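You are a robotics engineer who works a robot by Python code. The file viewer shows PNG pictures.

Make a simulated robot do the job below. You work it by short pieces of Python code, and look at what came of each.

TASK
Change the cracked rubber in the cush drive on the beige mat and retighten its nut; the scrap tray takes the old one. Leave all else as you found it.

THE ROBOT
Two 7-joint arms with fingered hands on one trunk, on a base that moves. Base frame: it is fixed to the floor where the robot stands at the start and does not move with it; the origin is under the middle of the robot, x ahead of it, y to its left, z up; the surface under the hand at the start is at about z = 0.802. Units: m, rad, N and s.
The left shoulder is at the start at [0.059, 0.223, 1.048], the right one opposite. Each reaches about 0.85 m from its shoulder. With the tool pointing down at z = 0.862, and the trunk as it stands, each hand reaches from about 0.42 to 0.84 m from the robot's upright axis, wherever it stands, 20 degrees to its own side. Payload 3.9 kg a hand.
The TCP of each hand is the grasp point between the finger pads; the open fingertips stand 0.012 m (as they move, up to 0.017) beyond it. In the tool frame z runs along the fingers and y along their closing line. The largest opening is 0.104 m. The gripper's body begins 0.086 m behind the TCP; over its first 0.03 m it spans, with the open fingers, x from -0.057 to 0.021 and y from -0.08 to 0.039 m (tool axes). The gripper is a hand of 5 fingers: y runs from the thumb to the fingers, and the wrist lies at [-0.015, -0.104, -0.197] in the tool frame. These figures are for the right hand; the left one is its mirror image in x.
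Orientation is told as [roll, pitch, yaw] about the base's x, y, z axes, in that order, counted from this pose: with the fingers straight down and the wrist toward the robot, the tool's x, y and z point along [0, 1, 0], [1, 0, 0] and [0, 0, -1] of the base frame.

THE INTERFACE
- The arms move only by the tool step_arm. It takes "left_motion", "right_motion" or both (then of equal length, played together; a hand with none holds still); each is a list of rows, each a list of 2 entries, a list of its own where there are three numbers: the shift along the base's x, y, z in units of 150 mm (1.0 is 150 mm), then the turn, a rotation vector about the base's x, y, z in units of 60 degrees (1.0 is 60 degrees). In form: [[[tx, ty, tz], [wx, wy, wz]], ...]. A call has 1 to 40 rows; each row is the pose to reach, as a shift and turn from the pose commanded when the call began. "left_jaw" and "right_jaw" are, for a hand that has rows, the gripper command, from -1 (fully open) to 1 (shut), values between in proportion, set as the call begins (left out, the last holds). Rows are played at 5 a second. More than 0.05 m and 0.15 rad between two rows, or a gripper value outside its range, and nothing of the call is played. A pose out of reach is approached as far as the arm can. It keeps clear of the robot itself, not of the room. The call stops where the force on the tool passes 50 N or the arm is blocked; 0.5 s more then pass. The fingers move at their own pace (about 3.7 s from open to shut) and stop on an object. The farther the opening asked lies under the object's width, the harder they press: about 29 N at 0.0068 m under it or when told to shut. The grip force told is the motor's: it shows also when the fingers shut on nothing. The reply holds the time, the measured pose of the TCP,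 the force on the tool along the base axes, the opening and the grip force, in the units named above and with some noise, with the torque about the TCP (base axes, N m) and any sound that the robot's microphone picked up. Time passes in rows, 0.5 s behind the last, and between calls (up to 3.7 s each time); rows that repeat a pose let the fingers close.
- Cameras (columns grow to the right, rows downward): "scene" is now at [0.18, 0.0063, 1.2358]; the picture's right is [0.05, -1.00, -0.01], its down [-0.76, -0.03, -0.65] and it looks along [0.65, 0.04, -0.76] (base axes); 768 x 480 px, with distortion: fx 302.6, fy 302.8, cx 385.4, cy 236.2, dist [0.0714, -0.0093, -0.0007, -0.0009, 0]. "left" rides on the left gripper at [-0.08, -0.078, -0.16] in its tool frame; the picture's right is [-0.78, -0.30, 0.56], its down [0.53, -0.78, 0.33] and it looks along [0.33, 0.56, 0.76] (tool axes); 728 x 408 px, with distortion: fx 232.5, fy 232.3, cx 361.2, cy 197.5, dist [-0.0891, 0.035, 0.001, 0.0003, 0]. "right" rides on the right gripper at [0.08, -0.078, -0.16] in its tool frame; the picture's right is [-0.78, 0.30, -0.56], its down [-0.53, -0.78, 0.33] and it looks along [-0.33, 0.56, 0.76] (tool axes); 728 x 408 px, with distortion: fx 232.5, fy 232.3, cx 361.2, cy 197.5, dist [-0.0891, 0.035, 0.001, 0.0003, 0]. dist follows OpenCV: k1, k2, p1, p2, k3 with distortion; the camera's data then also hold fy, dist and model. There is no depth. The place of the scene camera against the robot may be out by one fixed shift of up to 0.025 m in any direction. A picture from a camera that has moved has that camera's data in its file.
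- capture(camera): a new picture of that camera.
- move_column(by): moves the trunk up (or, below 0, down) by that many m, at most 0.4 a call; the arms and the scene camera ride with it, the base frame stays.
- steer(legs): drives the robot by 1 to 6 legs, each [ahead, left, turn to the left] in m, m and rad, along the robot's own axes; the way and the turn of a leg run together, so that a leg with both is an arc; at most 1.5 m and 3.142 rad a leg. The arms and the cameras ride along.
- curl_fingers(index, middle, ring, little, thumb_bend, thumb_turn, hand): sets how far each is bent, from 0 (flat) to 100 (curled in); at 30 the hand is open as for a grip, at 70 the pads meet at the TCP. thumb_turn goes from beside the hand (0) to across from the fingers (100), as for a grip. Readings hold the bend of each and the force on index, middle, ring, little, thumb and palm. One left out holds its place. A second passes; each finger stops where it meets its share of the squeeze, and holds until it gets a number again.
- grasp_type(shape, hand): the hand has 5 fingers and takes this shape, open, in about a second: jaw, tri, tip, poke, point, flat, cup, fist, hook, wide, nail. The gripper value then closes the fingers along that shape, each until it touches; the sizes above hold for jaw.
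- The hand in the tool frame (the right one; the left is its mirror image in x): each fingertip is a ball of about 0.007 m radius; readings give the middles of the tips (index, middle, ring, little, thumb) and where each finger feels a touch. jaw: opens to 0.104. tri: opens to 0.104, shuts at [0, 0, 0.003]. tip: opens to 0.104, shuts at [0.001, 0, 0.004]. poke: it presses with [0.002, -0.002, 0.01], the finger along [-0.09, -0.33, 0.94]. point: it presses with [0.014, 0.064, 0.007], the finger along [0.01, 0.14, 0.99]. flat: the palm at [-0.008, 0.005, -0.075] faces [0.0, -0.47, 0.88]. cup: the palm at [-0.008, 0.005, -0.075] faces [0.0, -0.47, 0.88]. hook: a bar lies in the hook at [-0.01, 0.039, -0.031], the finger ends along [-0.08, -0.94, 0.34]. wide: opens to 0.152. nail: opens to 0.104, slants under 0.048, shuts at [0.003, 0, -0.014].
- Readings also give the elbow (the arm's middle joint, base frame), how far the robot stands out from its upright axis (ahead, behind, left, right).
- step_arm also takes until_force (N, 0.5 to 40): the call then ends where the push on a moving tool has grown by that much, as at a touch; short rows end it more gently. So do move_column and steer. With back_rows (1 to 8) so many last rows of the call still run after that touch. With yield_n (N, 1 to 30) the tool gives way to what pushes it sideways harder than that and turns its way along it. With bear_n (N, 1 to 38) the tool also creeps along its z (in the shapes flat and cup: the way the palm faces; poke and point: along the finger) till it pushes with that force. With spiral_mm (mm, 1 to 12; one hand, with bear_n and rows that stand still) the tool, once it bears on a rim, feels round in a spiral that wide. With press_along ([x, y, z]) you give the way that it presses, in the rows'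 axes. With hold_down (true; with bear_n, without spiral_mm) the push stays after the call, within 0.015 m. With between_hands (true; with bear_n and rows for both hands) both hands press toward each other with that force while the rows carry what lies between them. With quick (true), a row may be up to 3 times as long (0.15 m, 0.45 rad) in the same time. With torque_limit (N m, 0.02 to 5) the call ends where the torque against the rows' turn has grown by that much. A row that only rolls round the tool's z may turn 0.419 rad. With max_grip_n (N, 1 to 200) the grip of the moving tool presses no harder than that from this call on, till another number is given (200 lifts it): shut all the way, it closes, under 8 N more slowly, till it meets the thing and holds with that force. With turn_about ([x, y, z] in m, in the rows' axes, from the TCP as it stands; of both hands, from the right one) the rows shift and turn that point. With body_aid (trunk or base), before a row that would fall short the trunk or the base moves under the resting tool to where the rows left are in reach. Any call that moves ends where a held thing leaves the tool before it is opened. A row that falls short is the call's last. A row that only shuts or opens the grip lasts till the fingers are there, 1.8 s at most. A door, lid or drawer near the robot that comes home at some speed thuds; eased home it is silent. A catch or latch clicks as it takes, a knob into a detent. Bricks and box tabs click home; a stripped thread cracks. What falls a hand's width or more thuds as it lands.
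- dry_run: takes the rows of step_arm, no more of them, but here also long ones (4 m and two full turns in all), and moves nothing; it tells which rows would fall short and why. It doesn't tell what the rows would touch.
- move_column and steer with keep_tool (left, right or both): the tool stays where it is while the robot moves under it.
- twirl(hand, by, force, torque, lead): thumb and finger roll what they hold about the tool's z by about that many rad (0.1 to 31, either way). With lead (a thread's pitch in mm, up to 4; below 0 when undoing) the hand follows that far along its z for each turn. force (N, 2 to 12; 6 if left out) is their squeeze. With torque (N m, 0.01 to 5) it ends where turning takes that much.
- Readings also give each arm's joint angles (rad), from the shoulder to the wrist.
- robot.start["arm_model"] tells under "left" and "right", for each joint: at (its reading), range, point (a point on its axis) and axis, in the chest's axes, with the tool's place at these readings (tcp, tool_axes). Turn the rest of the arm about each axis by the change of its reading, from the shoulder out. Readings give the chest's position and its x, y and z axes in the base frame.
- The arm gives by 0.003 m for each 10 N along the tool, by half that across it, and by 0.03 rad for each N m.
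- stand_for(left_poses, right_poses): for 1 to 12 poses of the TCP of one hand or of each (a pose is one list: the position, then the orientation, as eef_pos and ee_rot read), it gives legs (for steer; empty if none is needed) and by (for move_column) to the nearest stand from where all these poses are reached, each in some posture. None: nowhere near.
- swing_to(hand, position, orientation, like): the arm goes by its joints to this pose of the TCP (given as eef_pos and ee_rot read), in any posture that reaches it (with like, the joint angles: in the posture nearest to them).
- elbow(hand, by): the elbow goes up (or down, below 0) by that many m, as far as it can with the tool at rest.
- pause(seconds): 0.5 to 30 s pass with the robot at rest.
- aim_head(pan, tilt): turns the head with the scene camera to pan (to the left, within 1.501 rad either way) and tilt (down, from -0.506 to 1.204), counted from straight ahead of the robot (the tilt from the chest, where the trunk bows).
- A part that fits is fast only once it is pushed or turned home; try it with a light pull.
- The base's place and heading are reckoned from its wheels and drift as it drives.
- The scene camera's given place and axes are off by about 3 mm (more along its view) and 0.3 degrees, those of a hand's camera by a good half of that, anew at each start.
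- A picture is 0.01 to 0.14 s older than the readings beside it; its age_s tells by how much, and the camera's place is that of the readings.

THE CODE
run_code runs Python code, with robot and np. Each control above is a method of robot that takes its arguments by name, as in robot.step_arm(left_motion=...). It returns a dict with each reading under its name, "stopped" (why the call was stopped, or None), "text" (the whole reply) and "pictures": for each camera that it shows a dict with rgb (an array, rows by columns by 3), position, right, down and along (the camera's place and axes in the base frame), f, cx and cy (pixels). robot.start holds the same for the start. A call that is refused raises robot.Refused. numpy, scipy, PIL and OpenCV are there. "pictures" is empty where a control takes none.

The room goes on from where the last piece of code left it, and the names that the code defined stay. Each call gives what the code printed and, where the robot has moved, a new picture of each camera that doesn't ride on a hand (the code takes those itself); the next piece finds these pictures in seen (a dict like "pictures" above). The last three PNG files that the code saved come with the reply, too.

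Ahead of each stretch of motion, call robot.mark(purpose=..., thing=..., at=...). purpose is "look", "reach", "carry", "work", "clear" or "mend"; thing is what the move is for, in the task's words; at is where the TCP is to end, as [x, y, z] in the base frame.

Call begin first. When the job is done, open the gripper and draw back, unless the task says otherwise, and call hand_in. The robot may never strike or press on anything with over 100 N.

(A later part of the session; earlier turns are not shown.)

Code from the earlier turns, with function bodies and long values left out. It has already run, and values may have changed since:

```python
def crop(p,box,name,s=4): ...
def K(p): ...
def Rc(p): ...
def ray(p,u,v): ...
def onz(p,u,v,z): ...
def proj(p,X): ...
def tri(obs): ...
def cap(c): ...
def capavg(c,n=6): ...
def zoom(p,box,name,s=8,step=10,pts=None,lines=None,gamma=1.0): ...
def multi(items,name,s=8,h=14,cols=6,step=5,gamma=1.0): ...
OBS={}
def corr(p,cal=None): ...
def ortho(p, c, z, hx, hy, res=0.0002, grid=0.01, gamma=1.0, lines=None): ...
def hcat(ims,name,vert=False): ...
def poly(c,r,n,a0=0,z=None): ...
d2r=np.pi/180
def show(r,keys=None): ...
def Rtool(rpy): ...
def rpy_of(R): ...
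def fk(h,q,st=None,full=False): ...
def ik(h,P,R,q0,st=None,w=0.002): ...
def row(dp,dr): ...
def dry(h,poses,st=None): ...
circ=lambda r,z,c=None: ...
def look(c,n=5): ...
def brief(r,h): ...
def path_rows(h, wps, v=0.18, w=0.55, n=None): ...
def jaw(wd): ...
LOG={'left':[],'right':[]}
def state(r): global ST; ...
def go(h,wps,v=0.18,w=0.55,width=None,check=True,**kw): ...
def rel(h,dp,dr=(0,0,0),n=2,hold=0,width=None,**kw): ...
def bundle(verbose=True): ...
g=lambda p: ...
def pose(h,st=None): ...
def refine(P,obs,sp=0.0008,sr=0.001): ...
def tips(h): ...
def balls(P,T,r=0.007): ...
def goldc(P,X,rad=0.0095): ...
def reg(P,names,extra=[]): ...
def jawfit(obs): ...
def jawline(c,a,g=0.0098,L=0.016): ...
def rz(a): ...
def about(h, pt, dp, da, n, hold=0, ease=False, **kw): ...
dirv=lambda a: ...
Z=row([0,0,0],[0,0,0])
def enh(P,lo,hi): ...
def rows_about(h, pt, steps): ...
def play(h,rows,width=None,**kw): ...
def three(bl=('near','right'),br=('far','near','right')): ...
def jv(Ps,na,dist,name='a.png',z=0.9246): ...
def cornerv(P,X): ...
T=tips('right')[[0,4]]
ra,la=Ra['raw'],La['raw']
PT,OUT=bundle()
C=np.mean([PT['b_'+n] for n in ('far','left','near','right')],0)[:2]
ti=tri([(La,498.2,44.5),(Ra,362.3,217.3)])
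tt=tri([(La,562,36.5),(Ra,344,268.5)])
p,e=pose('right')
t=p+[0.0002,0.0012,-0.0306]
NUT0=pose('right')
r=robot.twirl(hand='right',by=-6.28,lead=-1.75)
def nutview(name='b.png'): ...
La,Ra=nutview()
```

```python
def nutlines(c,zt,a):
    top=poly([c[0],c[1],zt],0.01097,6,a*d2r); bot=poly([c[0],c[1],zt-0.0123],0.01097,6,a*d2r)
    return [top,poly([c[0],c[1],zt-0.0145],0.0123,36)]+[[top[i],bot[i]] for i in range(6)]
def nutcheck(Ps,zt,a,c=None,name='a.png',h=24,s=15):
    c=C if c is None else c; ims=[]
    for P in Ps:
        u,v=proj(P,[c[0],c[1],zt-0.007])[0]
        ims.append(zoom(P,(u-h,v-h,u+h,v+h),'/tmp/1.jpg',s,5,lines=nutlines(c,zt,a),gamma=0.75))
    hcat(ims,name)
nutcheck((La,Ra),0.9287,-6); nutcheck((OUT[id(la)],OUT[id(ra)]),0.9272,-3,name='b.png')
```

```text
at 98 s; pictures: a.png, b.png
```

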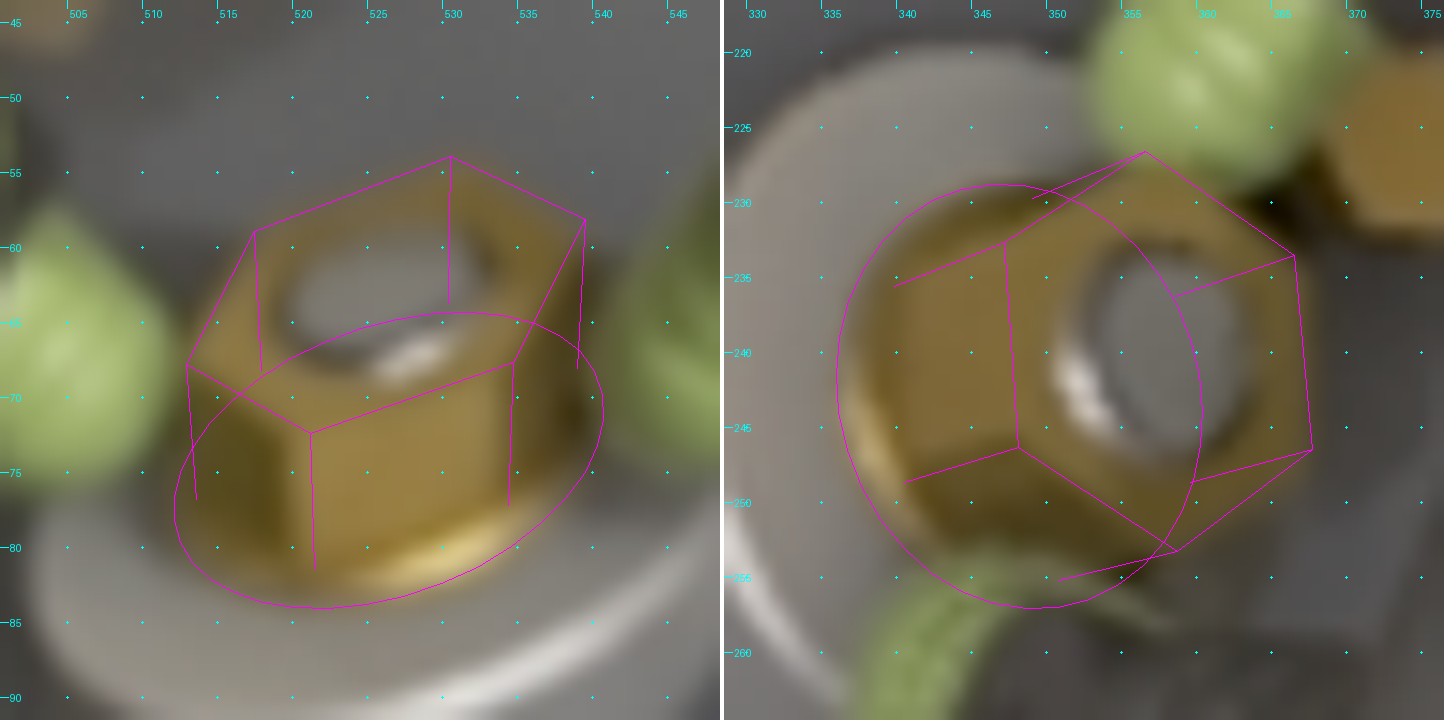

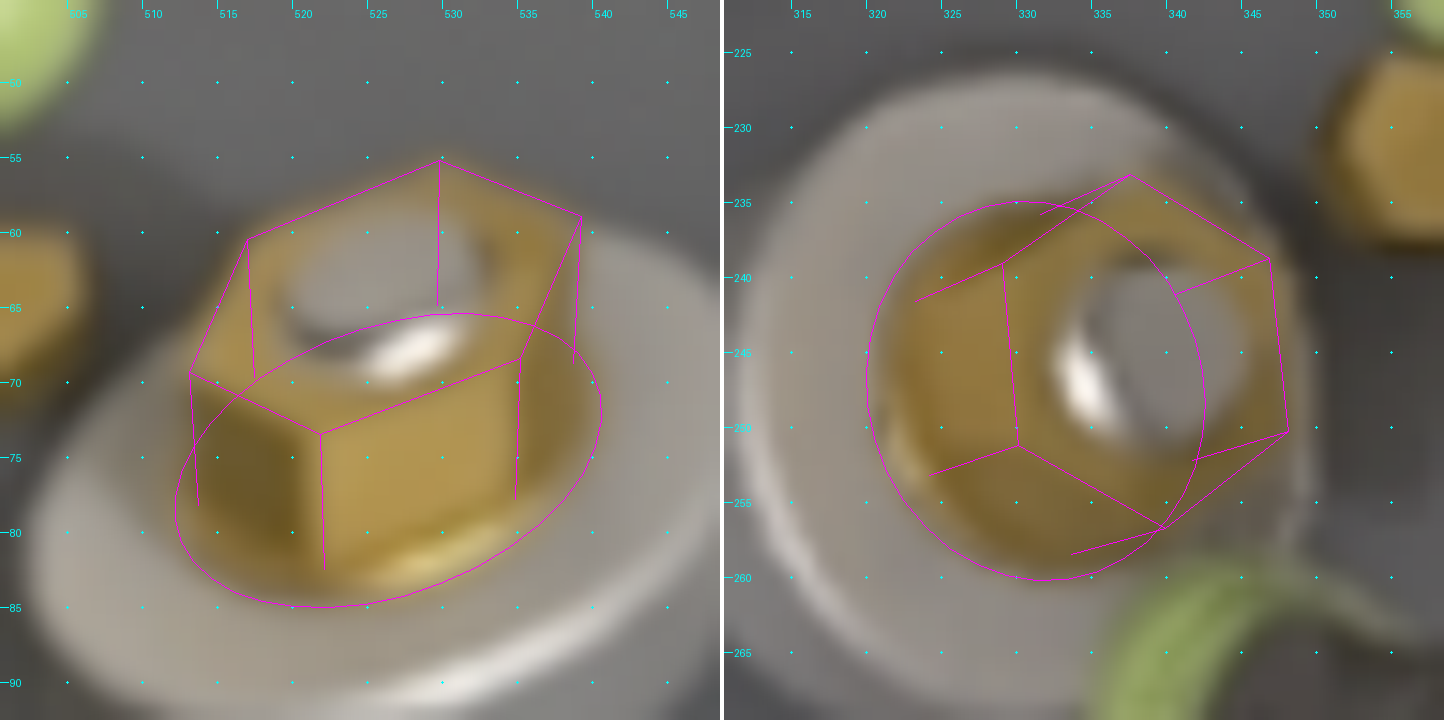

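```python
print(NUT0,pose('right'))
r=robot.twirl(hand='right',by=-18.85,lead=-1.75); brief(r,'right'); state(r); print(pose('right'),r['right_fingertips'])
La,Ra=nutview()
```

```text
(array([0.53262024, 0.06219836, 0.924508  ]), array([ 0.002, -0.001,  0.472])) (array([0.532787  , 0.06205421, 0.92524291]), array([-0.001,  0.013,  0.462]))
t 162.1 right pos [0.5329, 0.0619, 0.9281] rot [0.0, 1.09, 35.98] F [-0.6, 0.7, 1.1] M [0.02, 0.04, 0.04] w 0.0191 g 0.1 ff [0.1, 0.0, 0.0, 0.0, 0.2, 0.0] stop None
    {'left_mean force': [-0.11, -0.41, 0.03], 'right_mean force': [-0.14, -0.19, -0.26], 'fingers rolled': -7.505, 'strokes': 7}
(array([0.5334064 , 0.0623262 , 0.92867728]), array([0.   , 0.019, 0.628])) [[0.0004, 0.0171, 0.0031], [-0.0084, -0.0022, -0.0595], [-0.0254, -0.0049, -0.0658], [-0.0367, -0.0056, -0.0714], [0.0008, -0.0178, 0.0025]]
[array([489.7, 107.8]), array([558.7, 103.3])]
refine [ 0.0004 -0.0003  0.0002 -0.0002 -0.0002  0.0001] [ 0.1  0.1 -0.1 -0.1]
[array([327. , 200.7]), array([297.9, 260.8])]
refine [-0.0006 -0.0004 -0.001  -0.0002  0.0006 -0.0001] [-0.2  0.3  0.1 -0.2]
at 162 s; pictures: scene, b.png
```

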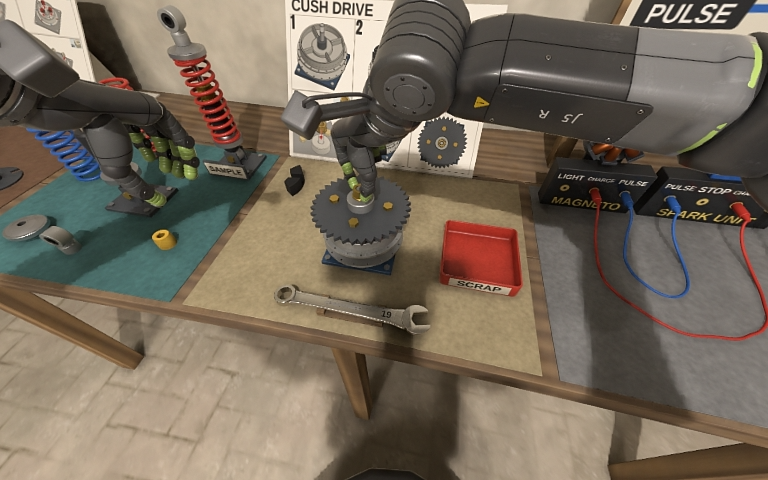

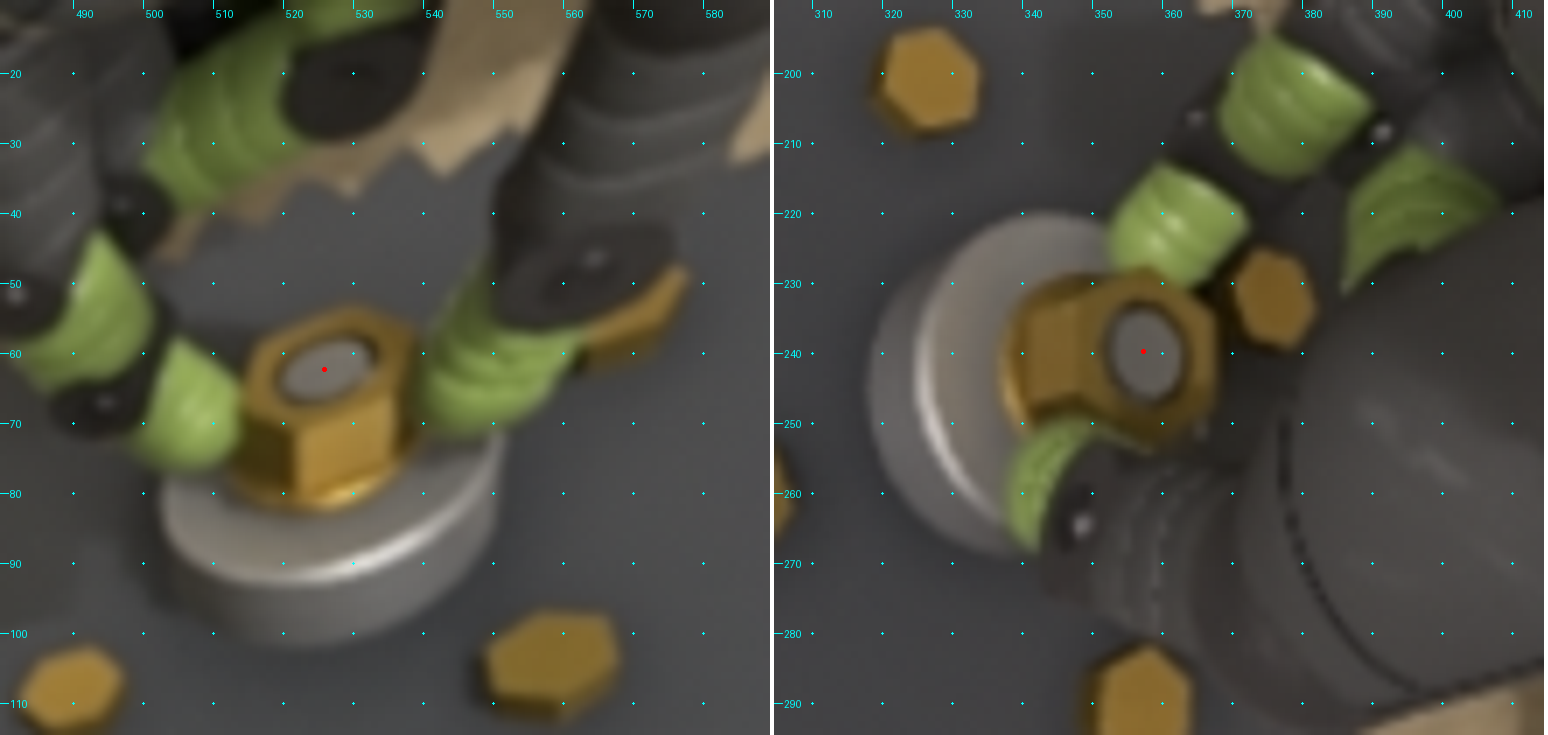

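```python
print(r['text'])
nutcheck((La,Ra),0.9302,2)
```

```text
time_s: 162.1
left_eef_pos: [0.4698, 0.2808, 0.9794]
left_ee_rot: [-0.002, -0.002, -0.176]
left_force: [0.6, 0.6, -0.9]
left_mean force: [-0.11, -0.41, 0.03]
left_moment: [0.0, 0.0, 0.01]
left_width: 0.0359
left_gripper_force: 0.0
left_shape: jaw
left_bend: [56.0, 57.0, 56.0, 56.0, 56.0, 100.0]
left_finger forces: [0.0, 0.0, 0.1, 0.0, 0.1, 0.0]
left_fingertips: [[-0.0062, 0.0246, 0.004], [0.0103, 0.0252, 0.004], [0.0261, 0.0257, 0.001], [0.0431, 0.027, -0.0111], [-0.0004, -0.0259, 0.0027]]
left_joint angles: [1.641, 1.197, -0.979, 2.11, 1.367, -1.522, 0.689]
left_elbow: [0.195, 0.5242, 1.0444]
right_eef_pos: [0.5329, 0.0619, 0.9281]
right_ee_rot: [0.0, 0.019, 0.628]
right_force: [-0.6, 0.7, 1.1]
right_mean force: [-0.14, -0.19, -0.26]
right_moment: [0.02, 0.04, 0.04]
right_width: 0.0191
right_gripper_force: 0.1
right_shape: tip
right_bend: [62.0, 100.0, 100.0, 100.0, 64.0, 100.0]
right_finger forces: [0.1, 0.0, 0.0, 0.0, 0.2, 0.0]
right_fingertips: [[0.0004, 0.0171, 0.0031], [-0.0084, -0.0022, -0.0595], [-0.0254, -0.0049, -0.0658], [-0.0367, -0.0056, -0.0714], [0.0008, -0.0178, 0.0025]]
right_joint angles: [1.918, 0.3, -1.536, 1.642, -1.833, 1.182, -2.346]
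right_elbow: [0.3732, -0.3007, 1.1037]
trunk travel left (down, up): [-0.172, 0.22]
robot x, y, heading: [-0.0011, -0.0012, -0.0]
stands out: [0.589, 0.425, 0.599, 0.358]
chest position: [0.0225, 0.0024, 1.0523]
chest axes: [[0.9848, -0.0002, -0.1735], [0.0, 1.0, -0.0015], [0.1735, 0.0015, 0.9848]]
head pan, tilt: [0.051, 0.684]
fingers rolled: -7.505
strokes: 7
at 162 s; pictures: a.png
```

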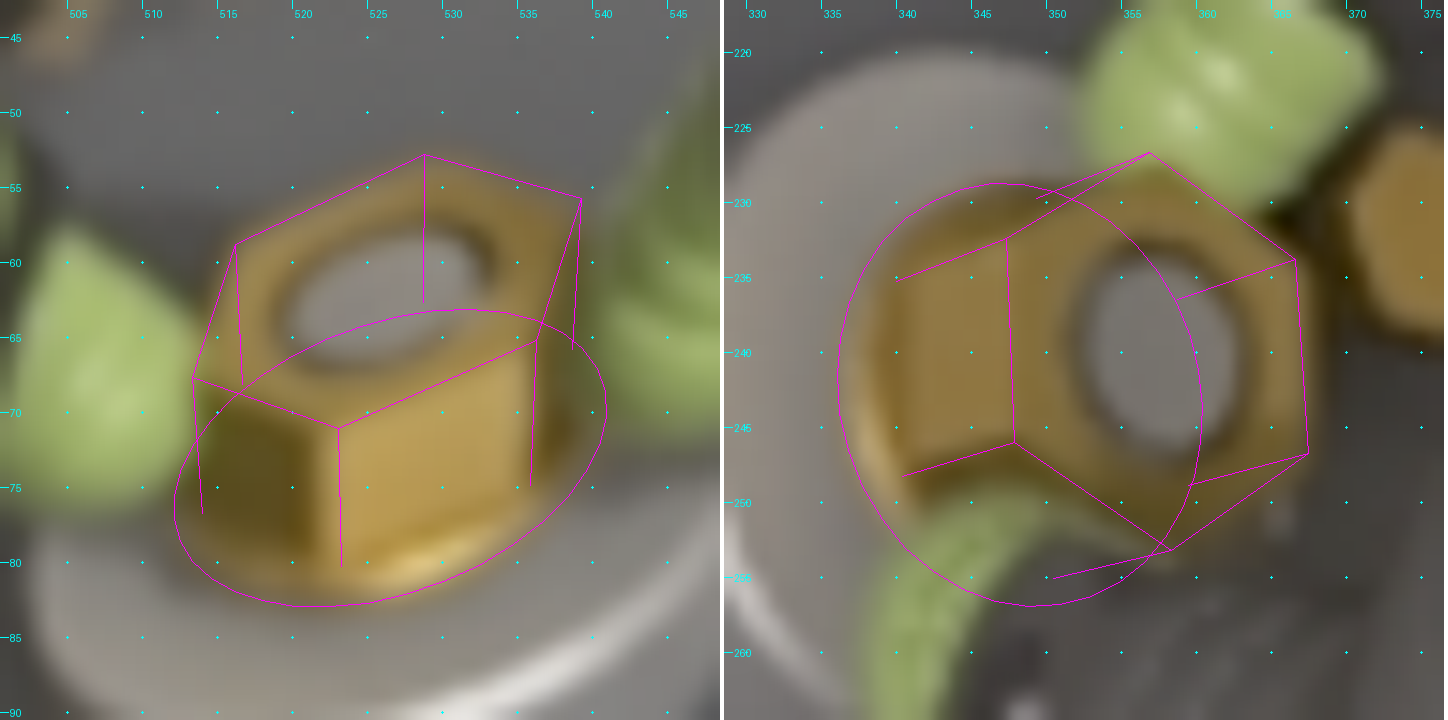

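```python
ROLLED=6.283+7.505
r=robot.twirl(hand='right',by=-18.85,lead=-1.4); brief(r,'right'); state(r); print(pose('right'),r['right_fingertips']); ROLLED-=r['fingers rolled']
La,Ra=nutview(); nutcheck((La,Ra),0.9318,pose('right')[1][2]/d2r-33)
```

```text
t 225.8 right pos [0.5332, 0.0615, 0.929] rot [-0.57, 1.49, 35.24] F [0.6, -0.2, 0.9] M [0.02, -0.02, 0.02] w 0.0199 g 0.1 ff [0.4, 0.0, 0.0, 0.0, 0.6, 0.1] stop None
    {'left_mean force': [-0.38, 0.04, 0.21], 'right_mean force': [0.05, 0.2, -0.14], 'right_touch': [[0.0025, 0.0092, 0.0038], None, None, None, [-0.0015, -0.0104, 0.0028]], 'fingers rolled': -7.33, 'strokes': 7}
(array([0.5331673 , 0.06195354, 0.92922721]), array([-0.01 ,  0.026,  0.615])) [[0.001, 0.0157, 0.004], [-0.0079, -0.0022, -0.0598], [-0.0251, -0.004, -0.0657], [-0.0375, -0.0061, -0.0706], [-0.0002, -0.0168, 0.0031]]
[array([489.7, 107.8]), array([558.6, 103.4])]
refine [ 0.0004 -0.0003  0.0001 -0.0002 -0.0002  0.0001] [ 0.1  0.1 -0.1 -0.1]
[array([325. , 201.1]), array([296.4, 261.8])]
refine [ 0.0005  0.     -0.0005 -0.     -0.     -0.    ] [-0.1  0.2  0.1 -0.2]
at 226 s; pictures: scene, b.png, a.png
```

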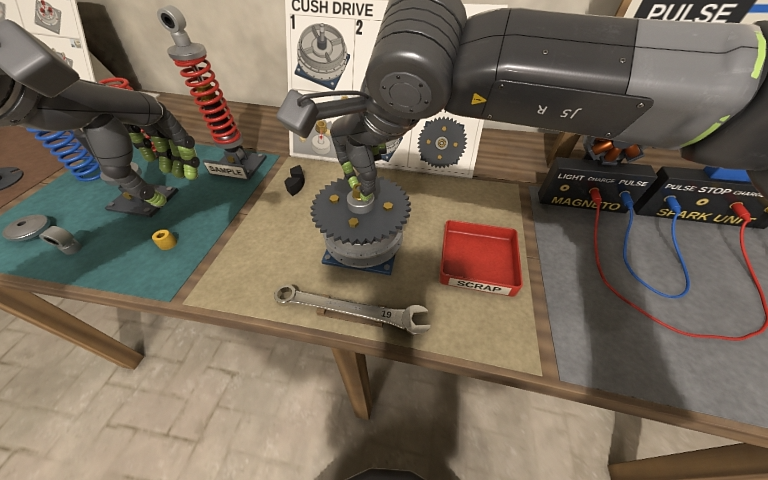

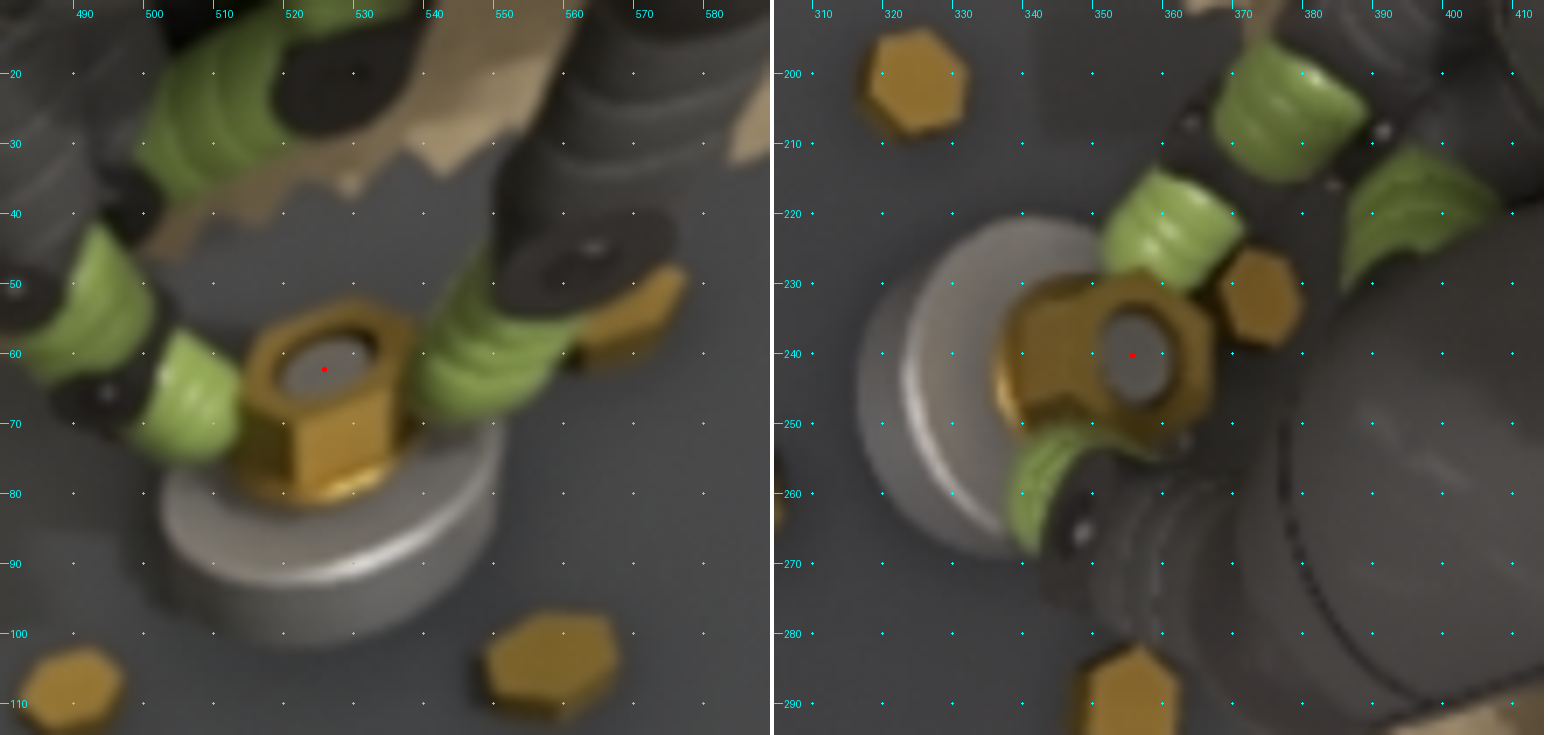

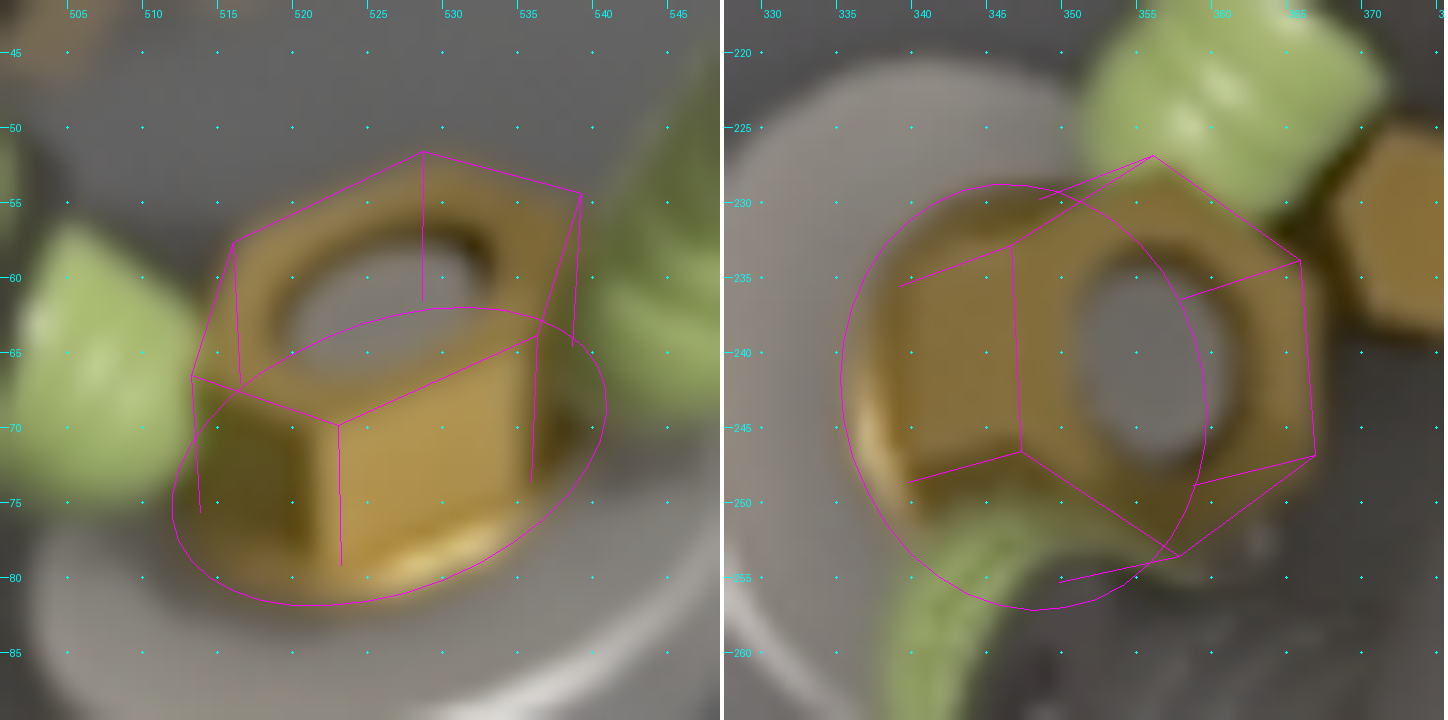

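```python
r=robot.twirl(hand='right',by=-18.85,lead=-1.25); brief(r,'right'); state(r); print(pose('right'),r['right_fingertips']); ROLLED-=r['fingers rolled']
La,Ra=nutview('/tmp/b.jpg'); zt=0.9272+ROLLED/6.283*0.00125; print(zt); nutcheck((La,Ra),zt,pose('right')[1][2]/d2r-33)
```

```text
t 262.1 right pos [0.5341, 0.0624, 0.9337] rot [-0.57, 0.97, 34.78] F [0.1, -0.1, -1.0] M [0.0, 0.03, 0.0] w 0.0178 g 9.0 ff [6.8, 0.1, 0.0, 0.0, 7.0, 0.0] stop it has come off its thread and is still held
    {'right_touch': [[0.0015, 0.0089, 0.003], None, None, None, [0.0005, -0.0098, 0.0028]], 'fingers rolled': -4.189, 'strokes': 4}
(array([0.53445959, 0.06298619, 0.93321093]), array([-0.01 ,  0.017,  0.607])) [[0.001, 0.0129, 0.004], [-0.0077, -0.0018, -0.0581], [-0.0251, -0.004, -0.0657], [-0.0374, -0.0056, -0.0712], [0.0008, -0.016, 0.0033]]
[array([489.6, 107.9]), array([558.5, 103.3])]
refine [ 0.0003 -0.0003  0.0002 -0.0002 -0.0002  0.0001] [ 0.1  0.  -0.1 -0.1]
[array([322.7, 203.8]), array([294.9, 264.1])]
refine [ 0.0002 -0.0003  0.     -0.0001 -0.0001 -0.0001] [ 0.1  0.  -0.  -0. ]
0.9322348161706192
at 262 s; pictures: scene, a.png
```

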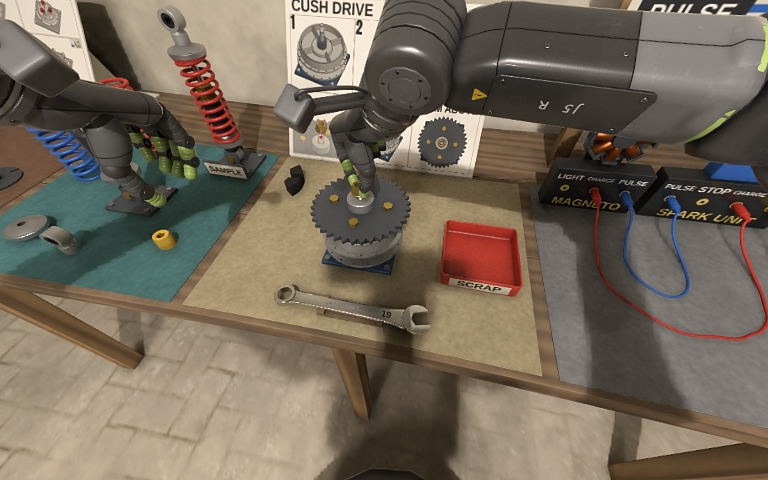

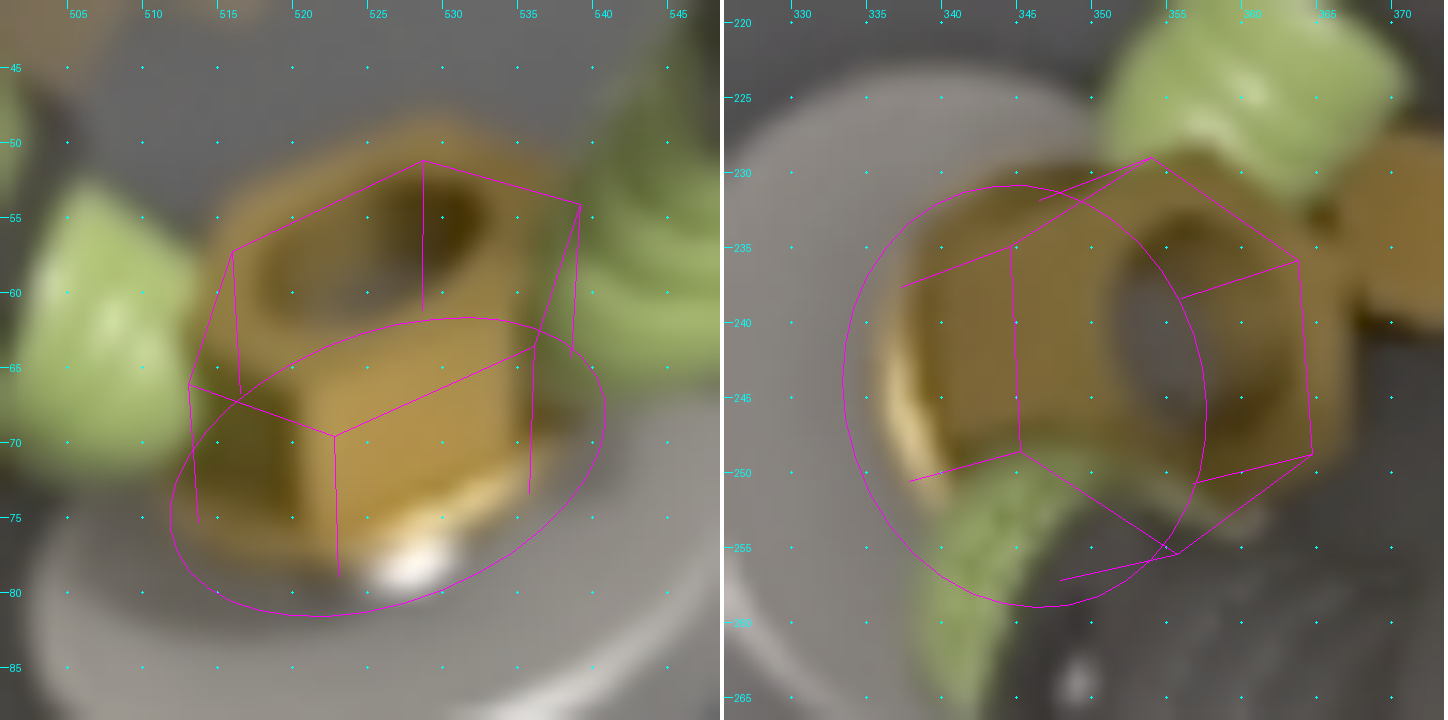

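```python
NUT_OFF=pose('right'); NUT_PICS=(La,Ra); p,e=NUT_OFF; E=list(e/d2r)
robot.mark(purpose='carry',thing='nut',at=[0.47,-0.31,1.0])
r=go('right',[[*(p+[0,0,0.010]),*E],[*(p+[0,0,0.020]),*E],[*(p+[0,0,0.032]),*E],[0.52,-0.03,0.995,*E],[0.47,-0.31,1.0,*E]],v=0.14)
La=reg(look('left'),['left','near','far','right']);Ra=look('right')
crop(Ra,(0,0,728,408),'r.png',2); zoom(La,(450,20,640,190),'a.png',6)
```

```text
right hand would fall short: row 15, 16 (row 15: joint 7 at its end (1 is at the shoulder); short by 0.006 m and 0.0 rad; another posture of the arm reaches the last pose; with body_aid the robot looks for a place from which the rows are in reach)
right fingertips at the last pose, as now bent (base frame): [[0.479, -0.302, 0.997], [0.472, -0.317, 1.059], [0.48, -0.332, 1.068], [0.486, -0.342, 1.073], [0.455, -0.319, 0.999]]
Traceback (most recent call last):
  File "code44", line 4, in <module>
    r=go('right',[[*(p+[0,0,0.010]),*E],[*(p+[0,0,0.020]),*E],[*(p+[0,0,0.032]),*E],[0.52,-0.03,0.995,*E],[0.47,-0.31,1.0,*E]],v=0.14)
  File "code13", line 13, in go
    if 'every row is in reach' not in d['text']: print(d['text']); raise RuntimeError('reach')
                                                                   ^^^^^^^^^^^^^^^^^^^^^^^^^^^
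RuntimeError: reach
at 262 s; pictures: scene
```

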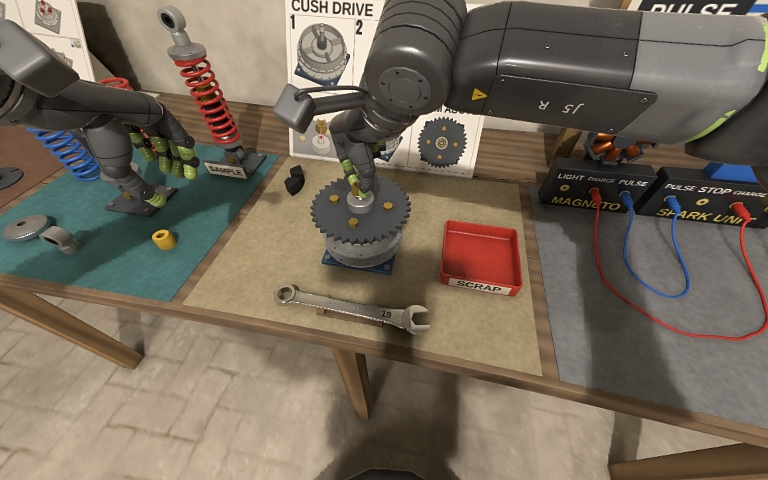

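```python
robot.mark(purpose='carry',thing='nut',at=[0.47,-0.30,1.0])
r=go('right',[[*(p+[0,0,0.010]),*E],[*(p+[0,0,0.020]),*E],[*(p+[0,0,0.032]),*E],[0.52,-0.03,0.995,E[0],E[1],29],[0.47,-0.30,1.0,E[0],E[1],15]],v=0.14)
La=reg(look('left'),['left','near','far','right']);Ra=look('right')
crop(Ra,(0,0,728,408),'r.png',2); zoom(La,(450,20,640,190),'a.png',6)
```

```text
t 266.4 right pos [0.4695, -0.3029, 1.0002] rot [-0.86, 1.15, 15.13] F [-0.2, -0.4, -0.4] M [0.02, -0.04, 0.01] w 0.0144 g 28.3 ff [26.4, 0.1, 0.0, 0.0, 26.4, 0.0] stop None
    {'right_touch': [[0.0009, 0.0088, 0.0033], None, None, None, [-0.0003, -0.0106, 0.0018]], "right joints allow a turn about the tool's z of": [3.142, -0.175]}
[array([489. , 108.7]), array([557.6, 104.2]), array([498.8,  65.4]), array([566.7,  53.3])]
refine [ 0.0004  0.0009 -0.0004  0.0006 -0.0001  0.0005] [ 0.1  0.  -0.1  0.  -0.1  0.   0.   0. ]
at 266 s; pictures: scene, r.png, a.png
```

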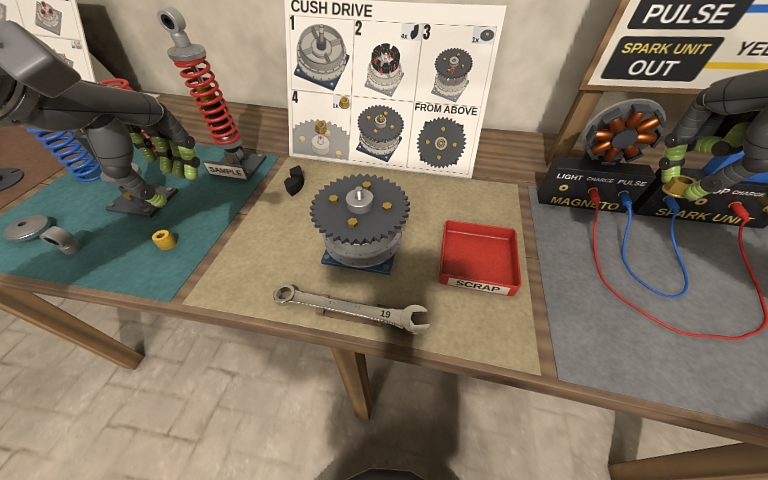

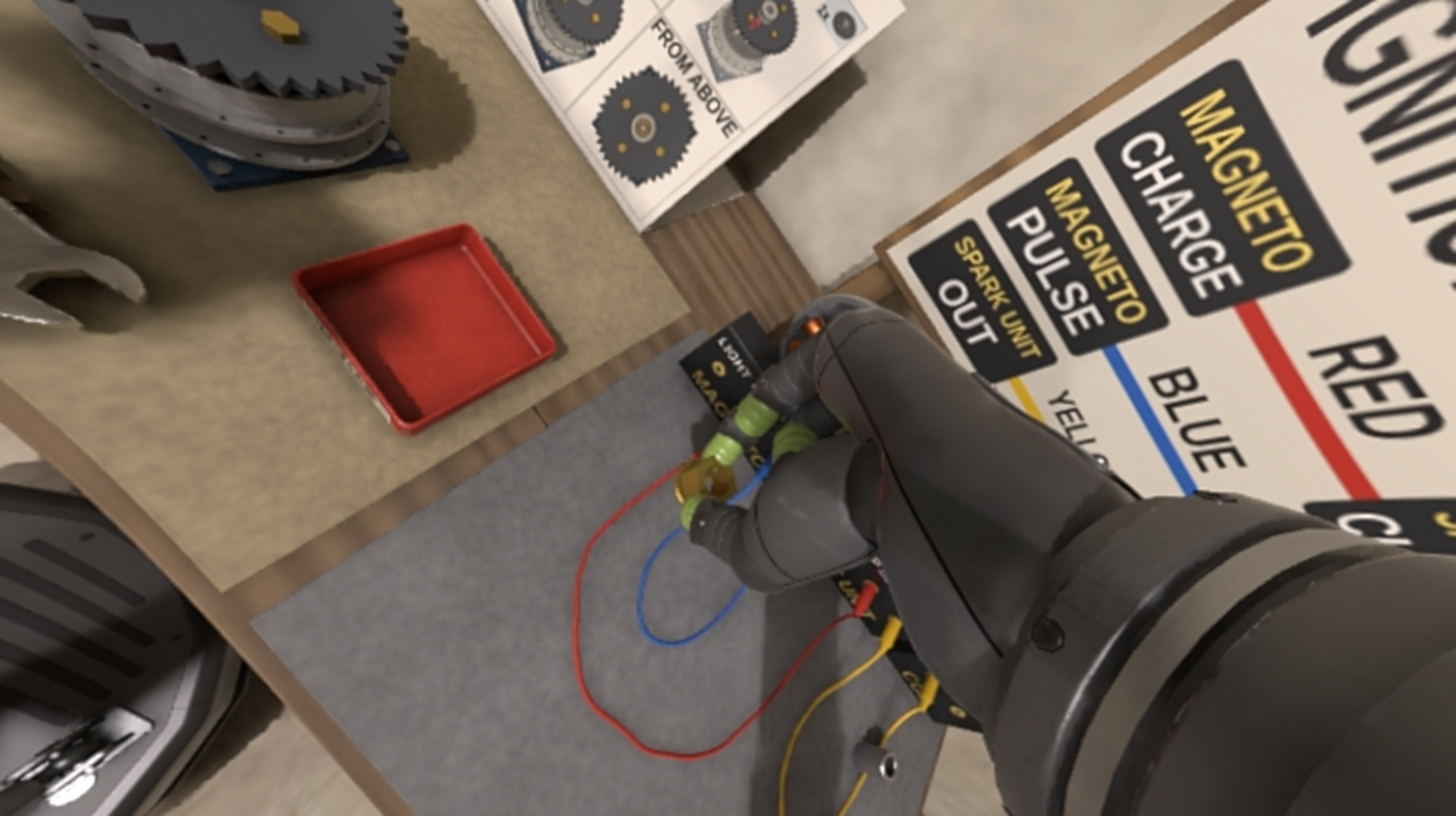

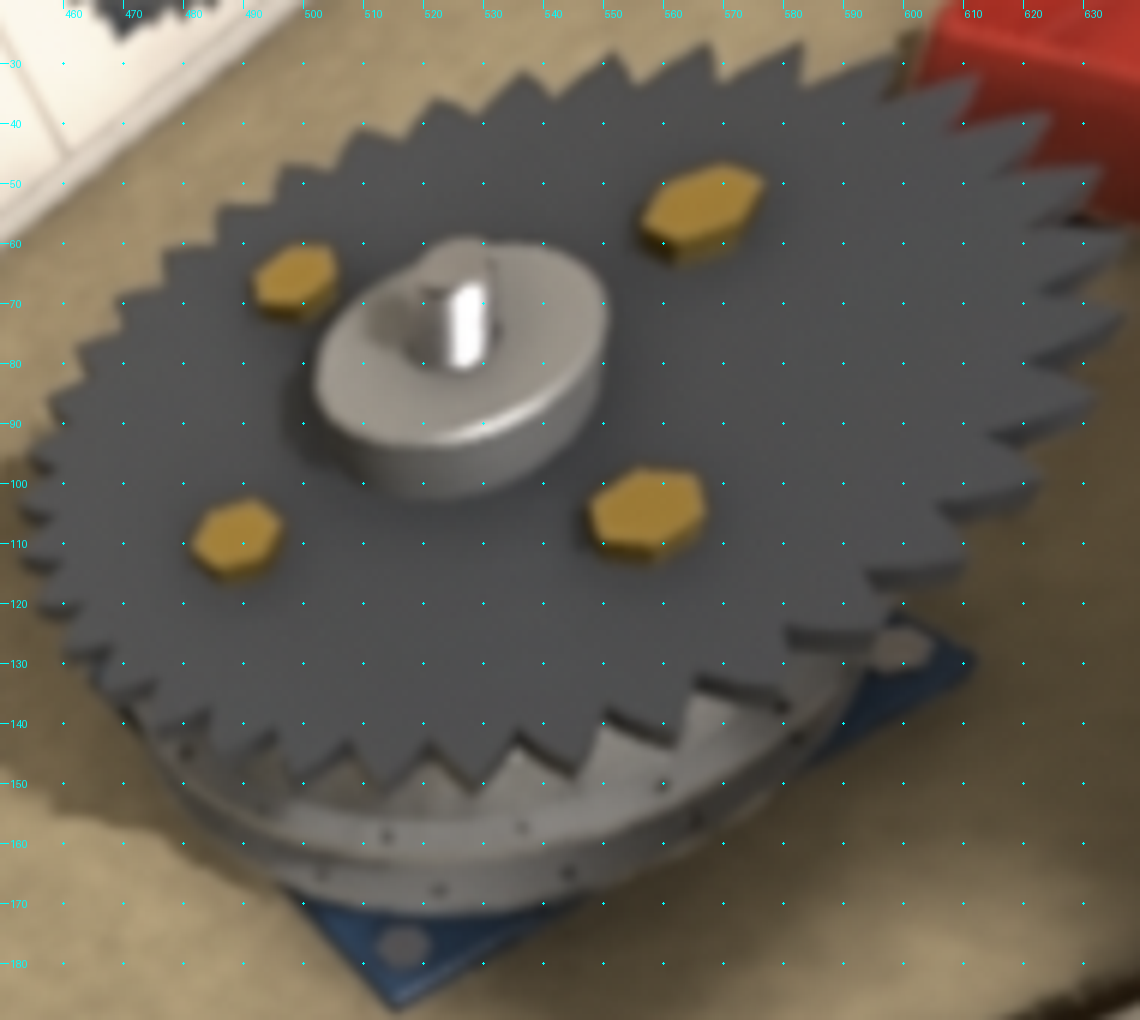

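```python
robot.mark(purpose='reach',thing='sprocket',at=[*C,0.909])
r=robot.grasp_type(shape='tri',hand='left'); state(r)
r=go('left',[[0.52,0.10,0.972,0,0,-45],[*C,0.94,0,0,-53.7]],v=0.15,width=0.056)
print(r['left_fingertips'])
La=look('left');Sa=look('scene');Ra=look('right')
T=tips('left')[[0,1,4]];print(T.round(4))
hcat([zoom(La,(290,160,470,340),'/tmp/1.jpg',5,10,lines=balls(La,T)+[circ(0.021,0.9115)],pts=[PT['b_'+n] for n in ('far','near','left','right','stud')]),zoom(Sa,(310,150,410,250),'/tmp/1.jpg',7,10,lines=balls(Sa,T))],'b.png')
```

```text
t 269.7 left pos [0.5323, 0.0614, 0.9394] rot [0.06, 0.0, -53.69] F [0.0, -0.3, 0.8] M [0.0, 0.0, -0.01] w 0.0548 g 0.1 ff [0.1, 0.0, 0.1, 0.1, 0.0, 0.0] stop None
    {'right_touch': [[0.0009, 0.0093, 0.0031], None, None, None, [0.0, -0.0101, 0.0023]], "left joints allow a turn about the tool's z of": [2.094, -3.316]}
[[-0.0091, 0.0354, 0.0041], [0.0083, 0.0343, 0.003], [0.025, -0.0075, -0.0555], [0.0357, -0.007, -0.0628], [-0.0003, -0.0362, 0.003]]
[[0.5461 0.0276 0.9344]
 [0.5594 0.0387 0.9355]
 [0.5107 0.0905 0.9355]]
at 270 s; pictures: scene, b.png
```

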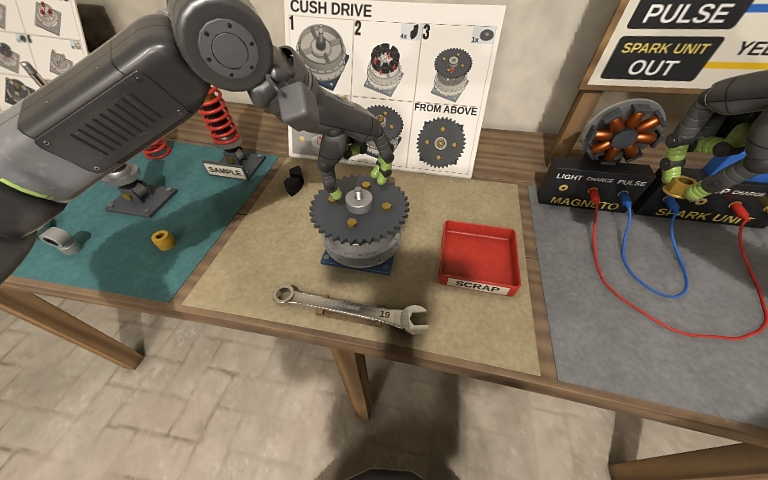

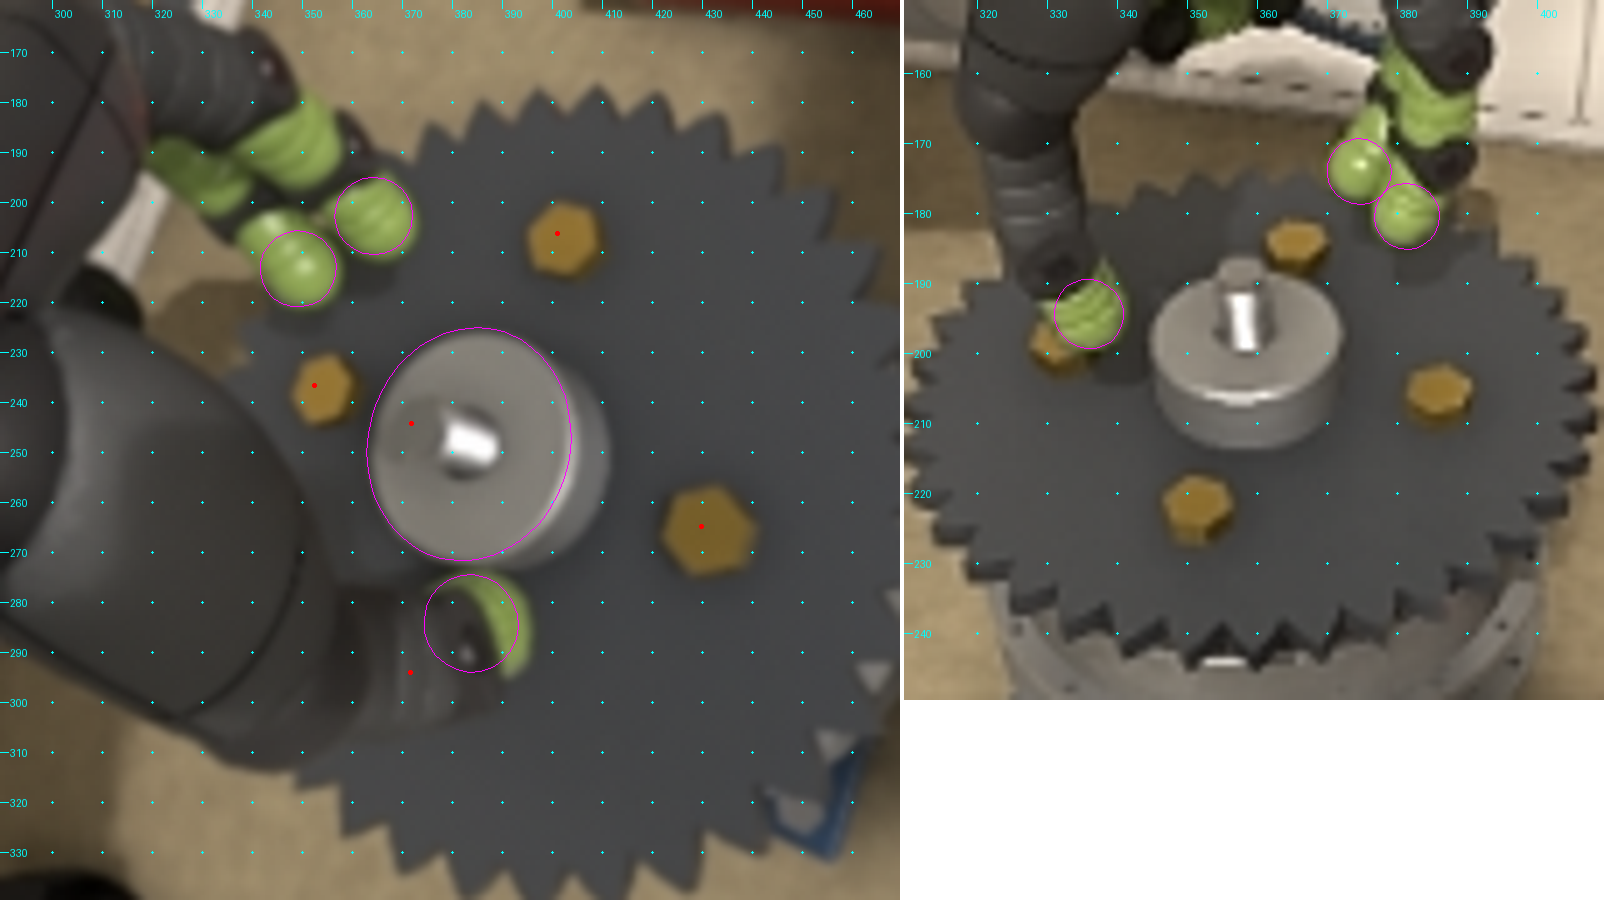

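```python
Lr=reg(La,['far','near','right']); p,e=pose('left'); print(p)
t=np.r_[C+[-0.0002,-0.0003],0.909]
r=go('left',[[*t,0,0,-53.7]],v=0.04,width=0.050,until_force=3)
r=play('left',[Z]*3,width=0)
print(r['left_fingertips'])
SPR0=pose('left');print(SPR0)
Lg=reg(look('left'),['far','near','right']);Sg=look('scene');Rg=look('right')
hcat([zoom(Lg,(290,150,470,330),'/tmp/1.jpg',5,10),zoom(Sg,(310,150,410,250),'/tmp/1.jpg',7,10)],'b.png')
```

```text
[array([354. , 237.3]), array([431.2, 265.8]), array([402.1, 207.2])]
refine [ 0.0007 -0.0004  0.0011 -0.0002 -0.0007 -0.0001] [-0.3  0.  -0.   0.   0.2 -0.1]
[0.53242642 0.06146733 0.93849054]
t 272.1 left pos [0.5312, 0.0634, 0.9093] rot [0.0, 0.0, -53.97] F [0.0, 0.1, -0.6] M [-0.04, -0.01, -0.01] w 0.0493 g 0.1 ff [0.0, 0.0, 0.1, 0.0, 0.0, 0.0] stop None
    {'right_touch': [[0.0003, 0.0093, 0.0035], None, None, None, [0.0, -0.0109, 0.0023]], "left joints allow a turn about the tool's z of": [2.618, -3.316]}
t 273.9 left pos [0.5312, 0.0633, 0.909] rot [0.0, 0.0, -53.97] F [0.5, -0.1, 0.0] M [-0.04, 0.01, 0.04] w 0.033 g 20.4 ff [8.8, 8.6, 0.0, 0.0, 17.1, 0.0] stop None
    {'left_mean force': [0.24, -0.09, -0.17], 'left_touch': [[-0.0066, 0.0207, 0.0045], [0.0068, 0.021, 0.0028], None, None, [-0.0005, -0.0188, 0.0026]], 'right_mean force': [0.11, -0.16, -0.1], 'right_touch': [[0.0019, 0.0089, 0.0031], None, None, None, [0.0007, -0.0098, 0.002]], "left joints allow a turn about the tool's z of": [2.618, -3.316]}
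[[-0.0094, 0.025, 0.0044], [0.0087, 0.0248, 0.0032], [0.0247, -0.0074, -0.0628], [0.036, -0.0078, -0.0692], [-0.0006, -0.024, 0.0025]]
(array([0.53172487, 0.063542  , 0.9088    ]), array([ 0.   ,  0.   , -0.942]))
[array([336.4, 228.7]), array([418.5, 258.3]), array([388.1, 194.5])]
refine [ 0.0002 -0.0005  0.0008 -0.0002 -0.0004 -0.0003] [-0.2  0.  -0.1  0.1  0.2 -0.2]
at 274 s; pictures: scene, b.png
```

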